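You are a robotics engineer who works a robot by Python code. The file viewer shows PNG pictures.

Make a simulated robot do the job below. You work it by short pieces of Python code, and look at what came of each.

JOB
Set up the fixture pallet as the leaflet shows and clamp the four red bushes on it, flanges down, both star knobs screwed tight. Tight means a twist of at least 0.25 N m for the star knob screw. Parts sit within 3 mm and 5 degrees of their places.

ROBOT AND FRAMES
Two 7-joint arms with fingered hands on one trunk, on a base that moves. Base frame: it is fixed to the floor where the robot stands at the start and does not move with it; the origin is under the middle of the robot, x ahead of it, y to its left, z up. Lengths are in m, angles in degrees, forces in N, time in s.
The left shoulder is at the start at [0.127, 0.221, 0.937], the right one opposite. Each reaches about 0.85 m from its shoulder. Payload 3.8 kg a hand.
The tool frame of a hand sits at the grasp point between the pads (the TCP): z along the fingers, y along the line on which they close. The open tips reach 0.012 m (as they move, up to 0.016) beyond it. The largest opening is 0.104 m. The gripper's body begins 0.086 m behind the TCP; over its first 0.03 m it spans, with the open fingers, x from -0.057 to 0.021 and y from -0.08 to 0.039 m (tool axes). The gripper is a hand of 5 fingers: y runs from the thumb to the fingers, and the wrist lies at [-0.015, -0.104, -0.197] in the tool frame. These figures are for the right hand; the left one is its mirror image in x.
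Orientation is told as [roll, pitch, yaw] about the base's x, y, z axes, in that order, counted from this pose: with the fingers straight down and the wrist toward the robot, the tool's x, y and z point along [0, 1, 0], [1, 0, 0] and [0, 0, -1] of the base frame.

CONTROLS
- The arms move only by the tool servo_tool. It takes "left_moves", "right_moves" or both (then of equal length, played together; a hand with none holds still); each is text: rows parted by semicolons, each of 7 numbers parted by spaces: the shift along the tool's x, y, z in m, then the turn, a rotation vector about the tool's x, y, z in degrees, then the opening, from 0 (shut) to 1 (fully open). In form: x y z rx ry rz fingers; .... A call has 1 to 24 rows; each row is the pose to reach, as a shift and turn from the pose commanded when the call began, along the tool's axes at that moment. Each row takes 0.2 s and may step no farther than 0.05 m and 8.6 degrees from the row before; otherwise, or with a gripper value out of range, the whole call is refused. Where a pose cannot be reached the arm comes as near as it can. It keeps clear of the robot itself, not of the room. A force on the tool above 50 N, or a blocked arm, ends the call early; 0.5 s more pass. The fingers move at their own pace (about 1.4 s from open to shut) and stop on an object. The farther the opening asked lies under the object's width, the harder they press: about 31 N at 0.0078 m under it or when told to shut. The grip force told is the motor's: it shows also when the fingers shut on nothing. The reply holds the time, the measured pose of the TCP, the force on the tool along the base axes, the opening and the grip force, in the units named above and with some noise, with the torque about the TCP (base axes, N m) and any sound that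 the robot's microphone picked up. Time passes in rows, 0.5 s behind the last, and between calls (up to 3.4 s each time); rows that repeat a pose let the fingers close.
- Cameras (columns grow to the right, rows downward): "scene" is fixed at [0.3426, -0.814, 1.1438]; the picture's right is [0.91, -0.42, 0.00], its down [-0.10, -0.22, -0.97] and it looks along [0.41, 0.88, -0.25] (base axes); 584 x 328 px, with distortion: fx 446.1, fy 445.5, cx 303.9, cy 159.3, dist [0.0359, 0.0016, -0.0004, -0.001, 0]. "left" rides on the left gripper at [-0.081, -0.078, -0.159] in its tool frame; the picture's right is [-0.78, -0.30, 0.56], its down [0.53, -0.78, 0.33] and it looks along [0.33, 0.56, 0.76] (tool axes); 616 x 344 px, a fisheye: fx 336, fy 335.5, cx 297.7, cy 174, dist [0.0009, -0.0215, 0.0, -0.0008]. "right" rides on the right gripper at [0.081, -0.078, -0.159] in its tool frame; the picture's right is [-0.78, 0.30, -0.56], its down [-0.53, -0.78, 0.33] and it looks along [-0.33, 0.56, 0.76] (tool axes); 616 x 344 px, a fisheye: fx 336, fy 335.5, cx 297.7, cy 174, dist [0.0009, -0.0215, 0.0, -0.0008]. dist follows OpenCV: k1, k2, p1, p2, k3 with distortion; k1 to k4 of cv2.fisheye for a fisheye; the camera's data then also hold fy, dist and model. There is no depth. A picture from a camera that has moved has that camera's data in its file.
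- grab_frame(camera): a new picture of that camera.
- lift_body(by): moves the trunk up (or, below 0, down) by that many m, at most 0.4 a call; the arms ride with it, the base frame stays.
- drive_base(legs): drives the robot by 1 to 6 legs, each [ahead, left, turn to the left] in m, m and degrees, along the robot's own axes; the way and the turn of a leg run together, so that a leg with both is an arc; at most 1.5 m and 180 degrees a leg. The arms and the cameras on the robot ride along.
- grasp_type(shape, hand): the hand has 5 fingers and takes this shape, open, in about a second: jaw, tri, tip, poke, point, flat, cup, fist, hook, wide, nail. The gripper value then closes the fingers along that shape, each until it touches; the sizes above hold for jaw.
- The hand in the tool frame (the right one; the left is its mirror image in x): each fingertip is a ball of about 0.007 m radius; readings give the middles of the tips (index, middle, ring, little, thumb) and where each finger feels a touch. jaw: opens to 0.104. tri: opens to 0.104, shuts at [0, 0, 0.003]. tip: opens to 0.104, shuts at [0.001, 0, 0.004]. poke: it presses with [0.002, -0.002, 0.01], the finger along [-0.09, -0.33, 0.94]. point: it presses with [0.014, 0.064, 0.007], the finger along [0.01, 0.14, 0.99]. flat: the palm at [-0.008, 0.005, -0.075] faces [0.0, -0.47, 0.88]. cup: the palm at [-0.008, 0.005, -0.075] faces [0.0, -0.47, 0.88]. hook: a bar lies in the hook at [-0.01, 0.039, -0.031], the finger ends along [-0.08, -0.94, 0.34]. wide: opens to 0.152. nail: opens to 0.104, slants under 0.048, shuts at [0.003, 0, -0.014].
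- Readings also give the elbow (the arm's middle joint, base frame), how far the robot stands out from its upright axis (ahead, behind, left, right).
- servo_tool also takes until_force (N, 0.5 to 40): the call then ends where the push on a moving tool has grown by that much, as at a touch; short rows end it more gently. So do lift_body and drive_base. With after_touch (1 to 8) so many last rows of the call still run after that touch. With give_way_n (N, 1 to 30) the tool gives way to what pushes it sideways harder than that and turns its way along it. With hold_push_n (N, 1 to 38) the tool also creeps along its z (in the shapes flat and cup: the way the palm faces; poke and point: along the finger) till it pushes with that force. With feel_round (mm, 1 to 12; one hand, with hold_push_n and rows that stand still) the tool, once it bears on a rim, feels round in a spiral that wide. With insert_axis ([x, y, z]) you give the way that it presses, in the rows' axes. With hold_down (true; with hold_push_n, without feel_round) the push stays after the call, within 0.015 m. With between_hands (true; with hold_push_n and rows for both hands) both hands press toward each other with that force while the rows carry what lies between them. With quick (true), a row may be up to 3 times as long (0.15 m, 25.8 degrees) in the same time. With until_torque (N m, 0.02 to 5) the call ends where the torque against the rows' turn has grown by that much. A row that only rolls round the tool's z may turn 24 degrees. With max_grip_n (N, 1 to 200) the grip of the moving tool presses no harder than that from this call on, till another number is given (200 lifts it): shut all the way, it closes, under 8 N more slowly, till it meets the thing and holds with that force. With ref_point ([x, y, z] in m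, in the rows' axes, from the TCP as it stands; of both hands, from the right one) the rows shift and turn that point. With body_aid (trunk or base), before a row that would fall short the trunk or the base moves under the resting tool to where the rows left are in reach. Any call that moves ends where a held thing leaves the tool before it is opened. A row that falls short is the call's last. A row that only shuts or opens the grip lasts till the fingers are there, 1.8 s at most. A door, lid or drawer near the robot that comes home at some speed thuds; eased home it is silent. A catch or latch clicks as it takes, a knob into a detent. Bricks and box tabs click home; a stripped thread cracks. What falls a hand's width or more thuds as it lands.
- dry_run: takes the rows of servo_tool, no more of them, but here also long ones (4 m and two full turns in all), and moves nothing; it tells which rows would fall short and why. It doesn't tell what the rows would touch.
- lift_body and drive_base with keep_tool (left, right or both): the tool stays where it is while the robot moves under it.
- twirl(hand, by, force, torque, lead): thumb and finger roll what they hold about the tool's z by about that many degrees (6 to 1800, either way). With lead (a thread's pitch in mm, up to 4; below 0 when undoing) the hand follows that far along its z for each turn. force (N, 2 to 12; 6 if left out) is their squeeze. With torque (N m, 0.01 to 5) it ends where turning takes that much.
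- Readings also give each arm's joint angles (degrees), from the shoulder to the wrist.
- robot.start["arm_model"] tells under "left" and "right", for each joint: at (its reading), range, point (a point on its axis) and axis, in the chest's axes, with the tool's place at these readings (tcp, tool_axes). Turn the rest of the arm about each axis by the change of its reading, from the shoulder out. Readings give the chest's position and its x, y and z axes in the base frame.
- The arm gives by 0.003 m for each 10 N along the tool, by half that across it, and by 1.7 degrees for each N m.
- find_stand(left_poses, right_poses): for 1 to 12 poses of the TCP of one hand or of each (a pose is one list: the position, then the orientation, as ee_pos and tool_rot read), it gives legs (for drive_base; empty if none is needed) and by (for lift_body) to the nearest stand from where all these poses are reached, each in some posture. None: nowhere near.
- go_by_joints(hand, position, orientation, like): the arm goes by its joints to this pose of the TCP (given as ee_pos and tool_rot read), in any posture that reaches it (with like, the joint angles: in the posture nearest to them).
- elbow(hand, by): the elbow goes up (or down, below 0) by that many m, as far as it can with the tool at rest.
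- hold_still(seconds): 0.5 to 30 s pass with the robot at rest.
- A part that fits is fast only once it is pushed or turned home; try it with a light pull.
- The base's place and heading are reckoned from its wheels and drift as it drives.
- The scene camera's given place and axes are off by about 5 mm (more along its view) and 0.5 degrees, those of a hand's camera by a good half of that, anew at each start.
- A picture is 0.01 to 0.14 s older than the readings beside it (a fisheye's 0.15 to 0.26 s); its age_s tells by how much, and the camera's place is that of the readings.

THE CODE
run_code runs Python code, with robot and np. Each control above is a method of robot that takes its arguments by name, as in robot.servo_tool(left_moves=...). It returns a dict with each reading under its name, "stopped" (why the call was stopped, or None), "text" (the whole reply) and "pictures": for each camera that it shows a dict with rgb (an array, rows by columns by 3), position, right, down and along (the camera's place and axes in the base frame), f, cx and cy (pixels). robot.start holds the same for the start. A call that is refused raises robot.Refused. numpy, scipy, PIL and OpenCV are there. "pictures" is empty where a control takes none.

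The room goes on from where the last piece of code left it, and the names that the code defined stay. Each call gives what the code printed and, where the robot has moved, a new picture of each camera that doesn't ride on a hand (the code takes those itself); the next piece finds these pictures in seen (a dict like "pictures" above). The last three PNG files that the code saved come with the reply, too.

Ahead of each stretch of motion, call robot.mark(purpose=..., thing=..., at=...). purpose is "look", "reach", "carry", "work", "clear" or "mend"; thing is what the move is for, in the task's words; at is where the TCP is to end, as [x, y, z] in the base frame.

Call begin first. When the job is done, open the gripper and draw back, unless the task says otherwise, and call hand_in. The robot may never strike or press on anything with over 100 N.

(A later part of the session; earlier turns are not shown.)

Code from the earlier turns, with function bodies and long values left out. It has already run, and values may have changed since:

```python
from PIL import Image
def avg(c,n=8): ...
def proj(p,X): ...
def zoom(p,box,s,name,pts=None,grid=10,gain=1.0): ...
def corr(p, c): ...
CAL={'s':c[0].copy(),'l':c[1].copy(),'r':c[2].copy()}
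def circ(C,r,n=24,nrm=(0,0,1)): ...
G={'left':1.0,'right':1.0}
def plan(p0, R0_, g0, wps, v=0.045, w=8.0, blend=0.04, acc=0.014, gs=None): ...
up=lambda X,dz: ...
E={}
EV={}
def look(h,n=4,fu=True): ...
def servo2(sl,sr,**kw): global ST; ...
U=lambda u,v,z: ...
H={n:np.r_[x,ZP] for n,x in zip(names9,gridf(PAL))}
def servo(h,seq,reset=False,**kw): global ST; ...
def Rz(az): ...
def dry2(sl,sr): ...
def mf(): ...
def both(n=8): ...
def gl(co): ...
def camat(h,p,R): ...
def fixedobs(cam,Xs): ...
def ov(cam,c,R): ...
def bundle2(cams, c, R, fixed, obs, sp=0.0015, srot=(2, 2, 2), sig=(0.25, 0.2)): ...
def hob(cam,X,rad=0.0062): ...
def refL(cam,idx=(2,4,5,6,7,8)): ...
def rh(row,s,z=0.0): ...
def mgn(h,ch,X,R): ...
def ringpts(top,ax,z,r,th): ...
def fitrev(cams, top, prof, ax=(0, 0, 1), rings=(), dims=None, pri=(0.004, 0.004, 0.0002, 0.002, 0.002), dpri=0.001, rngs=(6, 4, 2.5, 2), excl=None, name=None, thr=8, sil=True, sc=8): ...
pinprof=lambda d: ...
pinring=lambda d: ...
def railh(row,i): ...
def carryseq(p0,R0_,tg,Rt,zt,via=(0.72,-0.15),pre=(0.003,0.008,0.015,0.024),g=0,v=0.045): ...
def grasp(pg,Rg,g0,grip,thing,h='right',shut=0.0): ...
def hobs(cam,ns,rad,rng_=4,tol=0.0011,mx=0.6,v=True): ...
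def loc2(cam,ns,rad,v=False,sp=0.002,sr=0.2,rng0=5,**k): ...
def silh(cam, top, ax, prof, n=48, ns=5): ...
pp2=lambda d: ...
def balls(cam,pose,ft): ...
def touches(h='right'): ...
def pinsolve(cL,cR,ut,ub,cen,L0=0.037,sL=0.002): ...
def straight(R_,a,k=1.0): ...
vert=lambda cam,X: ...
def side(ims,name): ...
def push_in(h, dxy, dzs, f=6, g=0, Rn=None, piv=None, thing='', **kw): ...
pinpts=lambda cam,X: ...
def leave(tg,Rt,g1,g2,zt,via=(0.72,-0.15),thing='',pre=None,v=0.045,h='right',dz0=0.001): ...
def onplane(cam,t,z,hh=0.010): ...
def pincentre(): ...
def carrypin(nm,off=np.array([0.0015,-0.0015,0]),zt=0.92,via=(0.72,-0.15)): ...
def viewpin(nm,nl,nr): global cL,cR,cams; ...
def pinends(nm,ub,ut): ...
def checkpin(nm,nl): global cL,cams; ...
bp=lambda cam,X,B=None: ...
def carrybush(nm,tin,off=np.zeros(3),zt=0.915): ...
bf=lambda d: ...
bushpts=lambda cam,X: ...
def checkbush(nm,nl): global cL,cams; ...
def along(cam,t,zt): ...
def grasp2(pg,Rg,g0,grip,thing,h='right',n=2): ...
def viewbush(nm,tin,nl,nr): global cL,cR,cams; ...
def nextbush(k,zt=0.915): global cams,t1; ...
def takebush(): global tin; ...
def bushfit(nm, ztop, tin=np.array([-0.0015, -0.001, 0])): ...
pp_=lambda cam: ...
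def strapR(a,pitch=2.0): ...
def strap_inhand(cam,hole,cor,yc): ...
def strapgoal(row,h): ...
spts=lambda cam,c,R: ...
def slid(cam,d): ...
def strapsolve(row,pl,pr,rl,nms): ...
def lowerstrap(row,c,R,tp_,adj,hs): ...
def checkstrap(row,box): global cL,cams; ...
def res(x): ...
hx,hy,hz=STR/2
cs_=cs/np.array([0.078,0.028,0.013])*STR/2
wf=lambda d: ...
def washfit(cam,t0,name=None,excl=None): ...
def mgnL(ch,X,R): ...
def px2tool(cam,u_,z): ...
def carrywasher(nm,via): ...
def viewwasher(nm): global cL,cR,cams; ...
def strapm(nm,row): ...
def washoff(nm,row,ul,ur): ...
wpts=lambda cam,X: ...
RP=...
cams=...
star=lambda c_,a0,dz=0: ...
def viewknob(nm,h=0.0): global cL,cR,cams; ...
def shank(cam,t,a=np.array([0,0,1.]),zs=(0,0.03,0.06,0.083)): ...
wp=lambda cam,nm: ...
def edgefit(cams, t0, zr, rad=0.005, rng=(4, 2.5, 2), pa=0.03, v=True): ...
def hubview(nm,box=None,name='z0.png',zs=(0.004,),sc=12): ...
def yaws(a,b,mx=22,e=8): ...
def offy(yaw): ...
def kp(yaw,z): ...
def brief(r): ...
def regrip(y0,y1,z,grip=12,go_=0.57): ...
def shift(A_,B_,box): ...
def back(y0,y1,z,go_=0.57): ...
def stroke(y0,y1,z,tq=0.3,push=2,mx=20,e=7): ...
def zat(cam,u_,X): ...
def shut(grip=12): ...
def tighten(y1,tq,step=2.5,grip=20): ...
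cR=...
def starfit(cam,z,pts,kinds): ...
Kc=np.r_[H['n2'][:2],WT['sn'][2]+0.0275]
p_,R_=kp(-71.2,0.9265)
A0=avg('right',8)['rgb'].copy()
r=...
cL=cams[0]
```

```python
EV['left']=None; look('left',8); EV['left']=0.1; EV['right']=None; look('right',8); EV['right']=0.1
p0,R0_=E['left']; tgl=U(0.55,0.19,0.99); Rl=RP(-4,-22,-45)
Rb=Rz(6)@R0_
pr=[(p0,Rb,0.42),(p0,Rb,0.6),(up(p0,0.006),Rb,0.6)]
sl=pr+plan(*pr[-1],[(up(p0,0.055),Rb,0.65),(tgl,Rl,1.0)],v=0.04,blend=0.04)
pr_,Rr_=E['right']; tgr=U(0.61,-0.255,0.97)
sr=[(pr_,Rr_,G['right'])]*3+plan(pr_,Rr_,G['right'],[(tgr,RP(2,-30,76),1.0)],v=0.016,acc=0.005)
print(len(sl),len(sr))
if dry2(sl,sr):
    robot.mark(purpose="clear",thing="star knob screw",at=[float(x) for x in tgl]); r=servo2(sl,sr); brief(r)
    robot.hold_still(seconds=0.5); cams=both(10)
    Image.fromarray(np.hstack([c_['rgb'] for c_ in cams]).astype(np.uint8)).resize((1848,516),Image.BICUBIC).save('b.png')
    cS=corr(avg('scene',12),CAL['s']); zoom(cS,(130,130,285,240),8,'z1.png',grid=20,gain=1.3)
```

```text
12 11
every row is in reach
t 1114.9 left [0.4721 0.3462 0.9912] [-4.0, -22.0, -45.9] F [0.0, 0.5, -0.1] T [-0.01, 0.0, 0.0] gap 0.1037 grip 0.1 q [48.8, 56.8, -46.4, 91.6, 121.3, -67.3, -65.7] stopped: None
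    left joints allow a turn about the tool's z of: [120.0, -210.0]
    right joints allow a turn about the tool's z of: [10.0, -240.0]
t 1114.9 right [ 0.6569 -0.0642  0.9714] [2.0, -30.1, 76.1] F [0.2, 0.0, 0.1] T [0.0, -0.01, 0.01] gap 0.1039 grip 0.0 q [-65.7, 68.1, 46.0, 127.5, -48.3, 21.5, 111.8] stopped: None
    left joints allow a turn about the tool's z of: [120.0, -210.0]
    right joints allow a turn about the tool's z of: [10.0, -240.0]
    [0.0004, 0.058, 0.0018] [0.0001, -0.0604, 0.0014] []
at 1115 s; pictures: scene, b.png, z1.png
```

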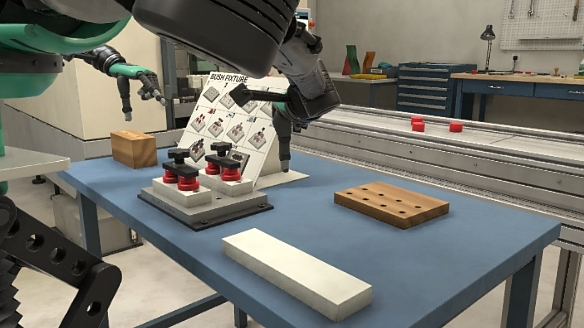

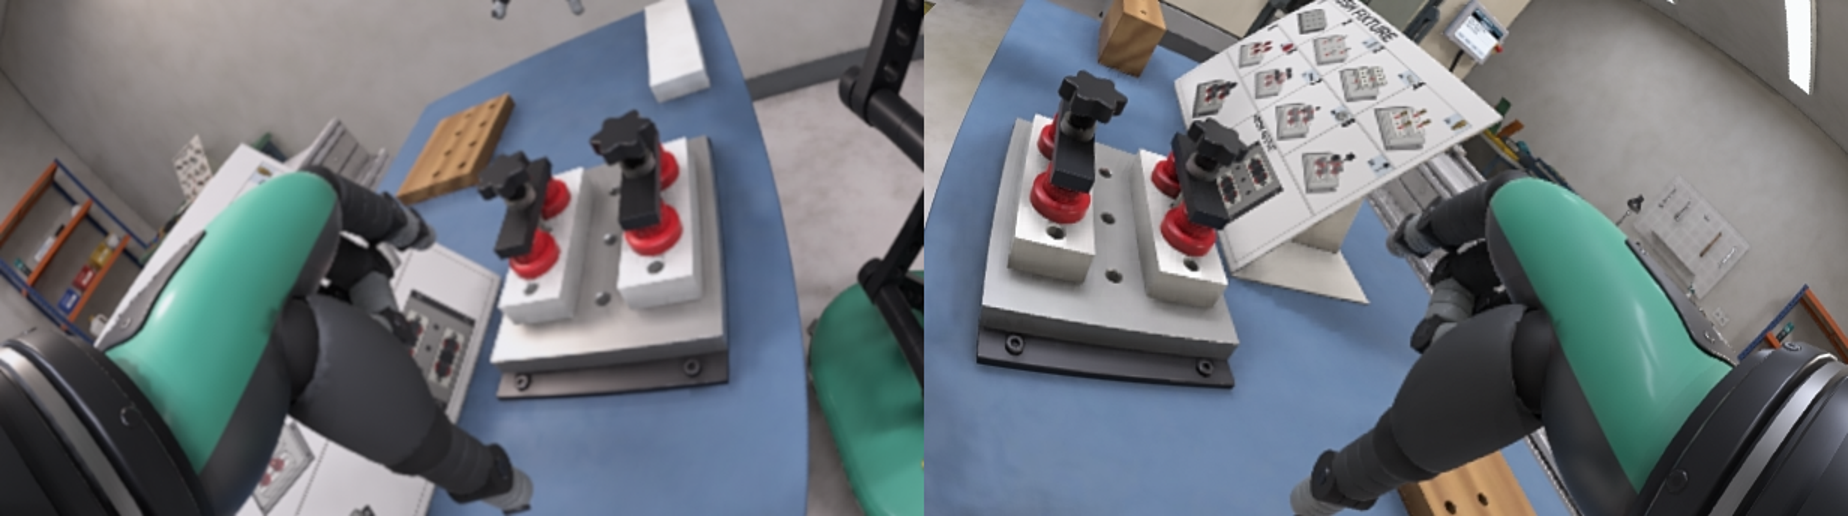

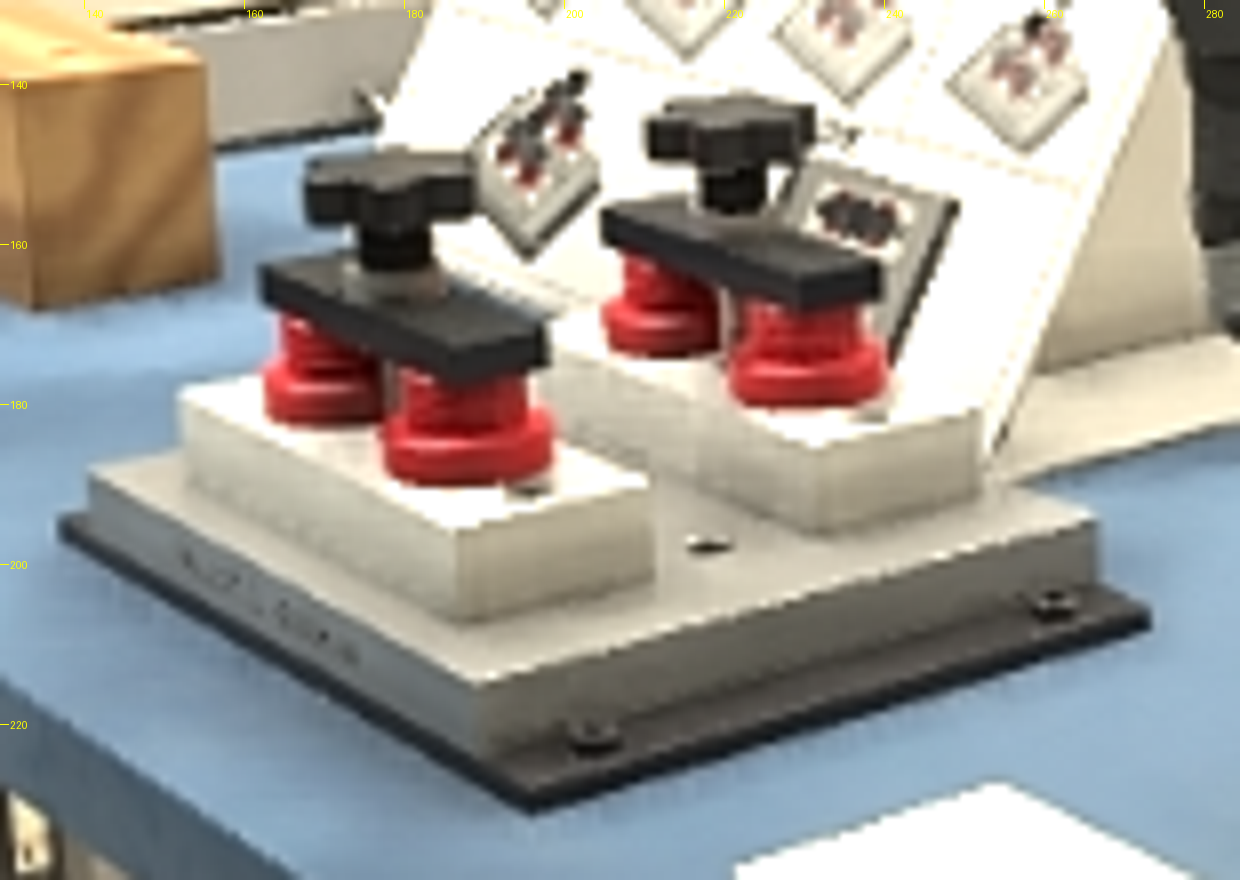

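```python
cL,_=loc2(cams[0],['f4','n4','h12','h11'],0.0058,v=True); cR,_=loc2(cams[1],['f0','n0','h10','h11'],0.0058,v=True)
def nominal(cam):
    P=[]
    for row,k in ((0,'n'),(1,'f')):
        R=strapm('s'+k,row)[1]; c=np.r_[H[k+'2'][:2],0.8921-hz]; P.append(c+cs_@R.T)
        P.append(circ(np.r_[H[k+'2'][:2],0.8925],0.013,12))
        for j in ('1','3'): P.append(circ(H[k+j],0.0225,14))
    return proj(cam,np.vstack(P))
side([zoom(cL,(310,65,480,215),5.5,'z0.png',pts=nominal(cL),grid=20,gain=1.5),zoom(cR,(55,40,235,190),5.5,'z0.png',pts=nominal(cR),grid=20,gain=1.5)],'z0.png')
s0=robot.start['pictures']['scene']['rgb']; s1=avg('scene',4)['rgb']
Image.fromarray(np.hstack([s0,s1]).astype(np.uint8)).resize((1752,492),Image.BICUBIC).save('z1.png')
```

```text
pnp: tool shift mm [-0.8  3.2 -0.1] rms px 0.37
   f4 [ 0.5 -0.8] 5.7 0.29 40 
   n4 [-0.1  0.1] 5.8 0.2 40 
   h12 [-0.7 -0.3] 6.0 0.29 40 
   h11 [0.1 1.1] 5.0 0.35 40 
pnp: tool shift mm [-0.7  3.2 -0.2] rms px 0.38
pnp: tool shift mm [-0.  -0.1 -0.9] rms px 0.23
   f0 [-0.1 -0. ] 6.0 0.3 40 
   n0 [-0.1  0.6] 6.2 0.18 40 
   h10 [ 0.4 -0.4] 6.1 0.27 40 
   h11 [-0.3 -0.1] 6.2 0.22 40 
pnp: tool shift mm [-0.  -0.2 -1. ] rms px 0.23
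at 1115 s; pictures: z0.png, z1.png
```

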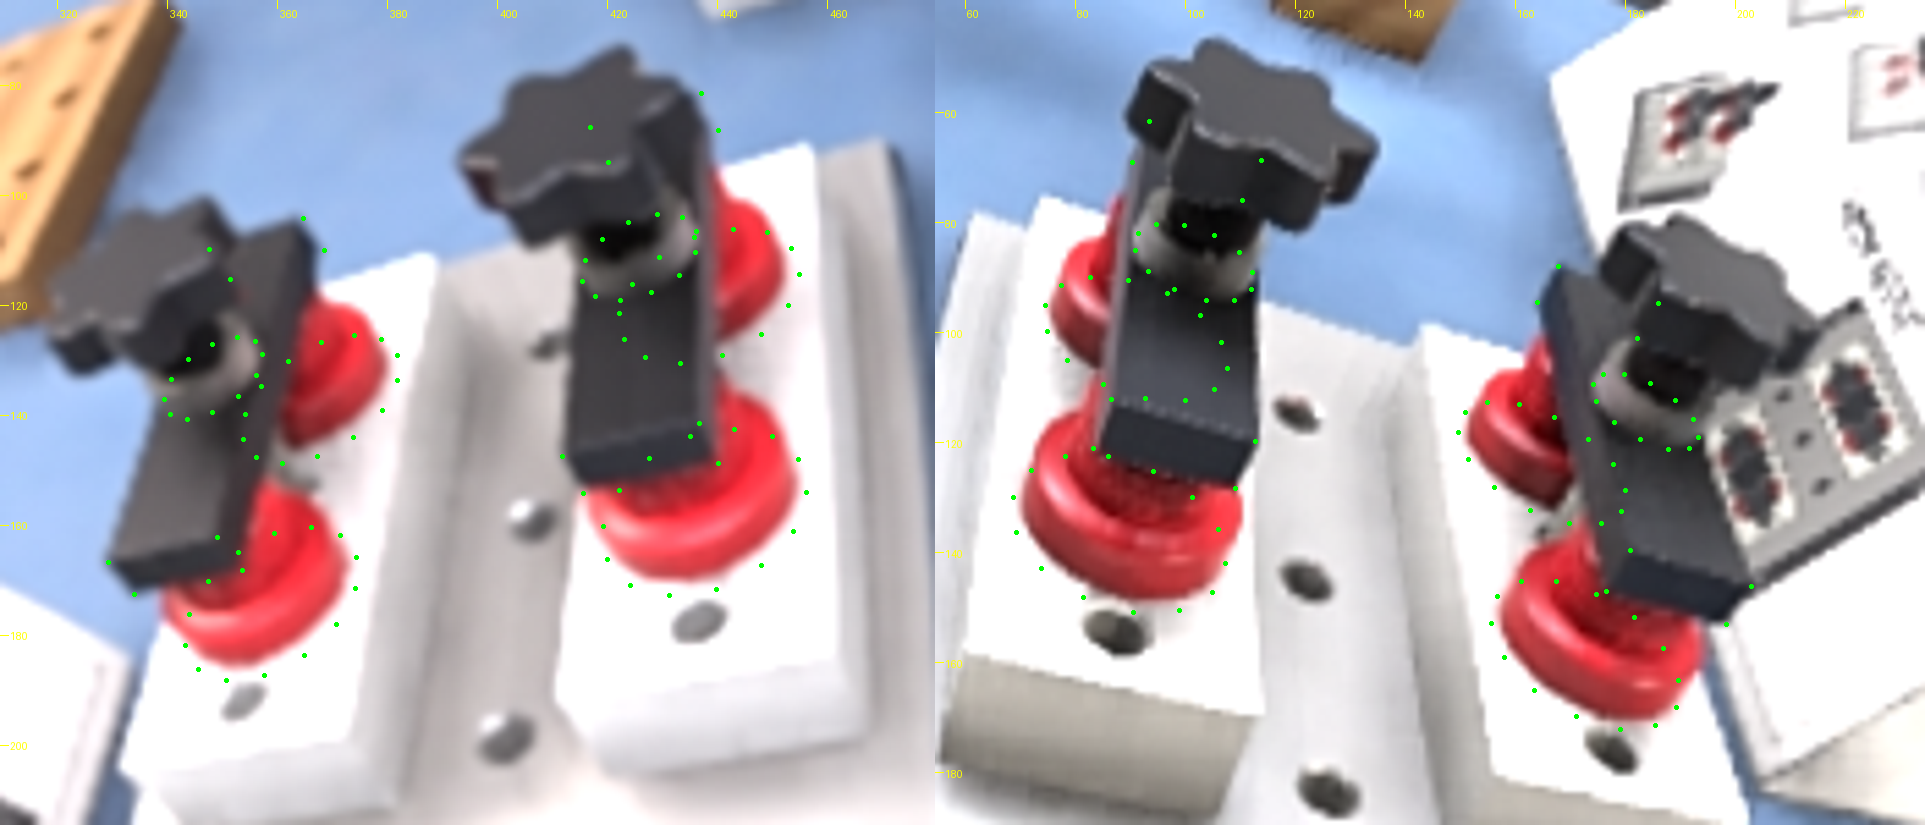

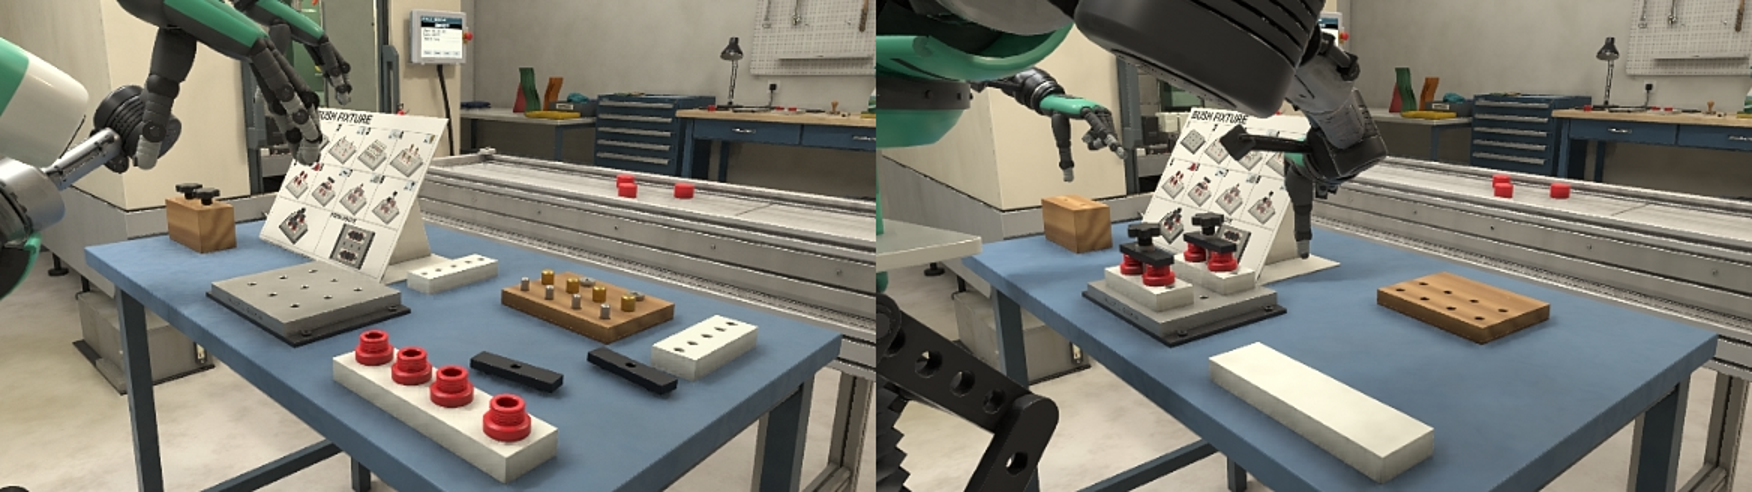

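Request:
hand_in()

```text
Handed in.
```

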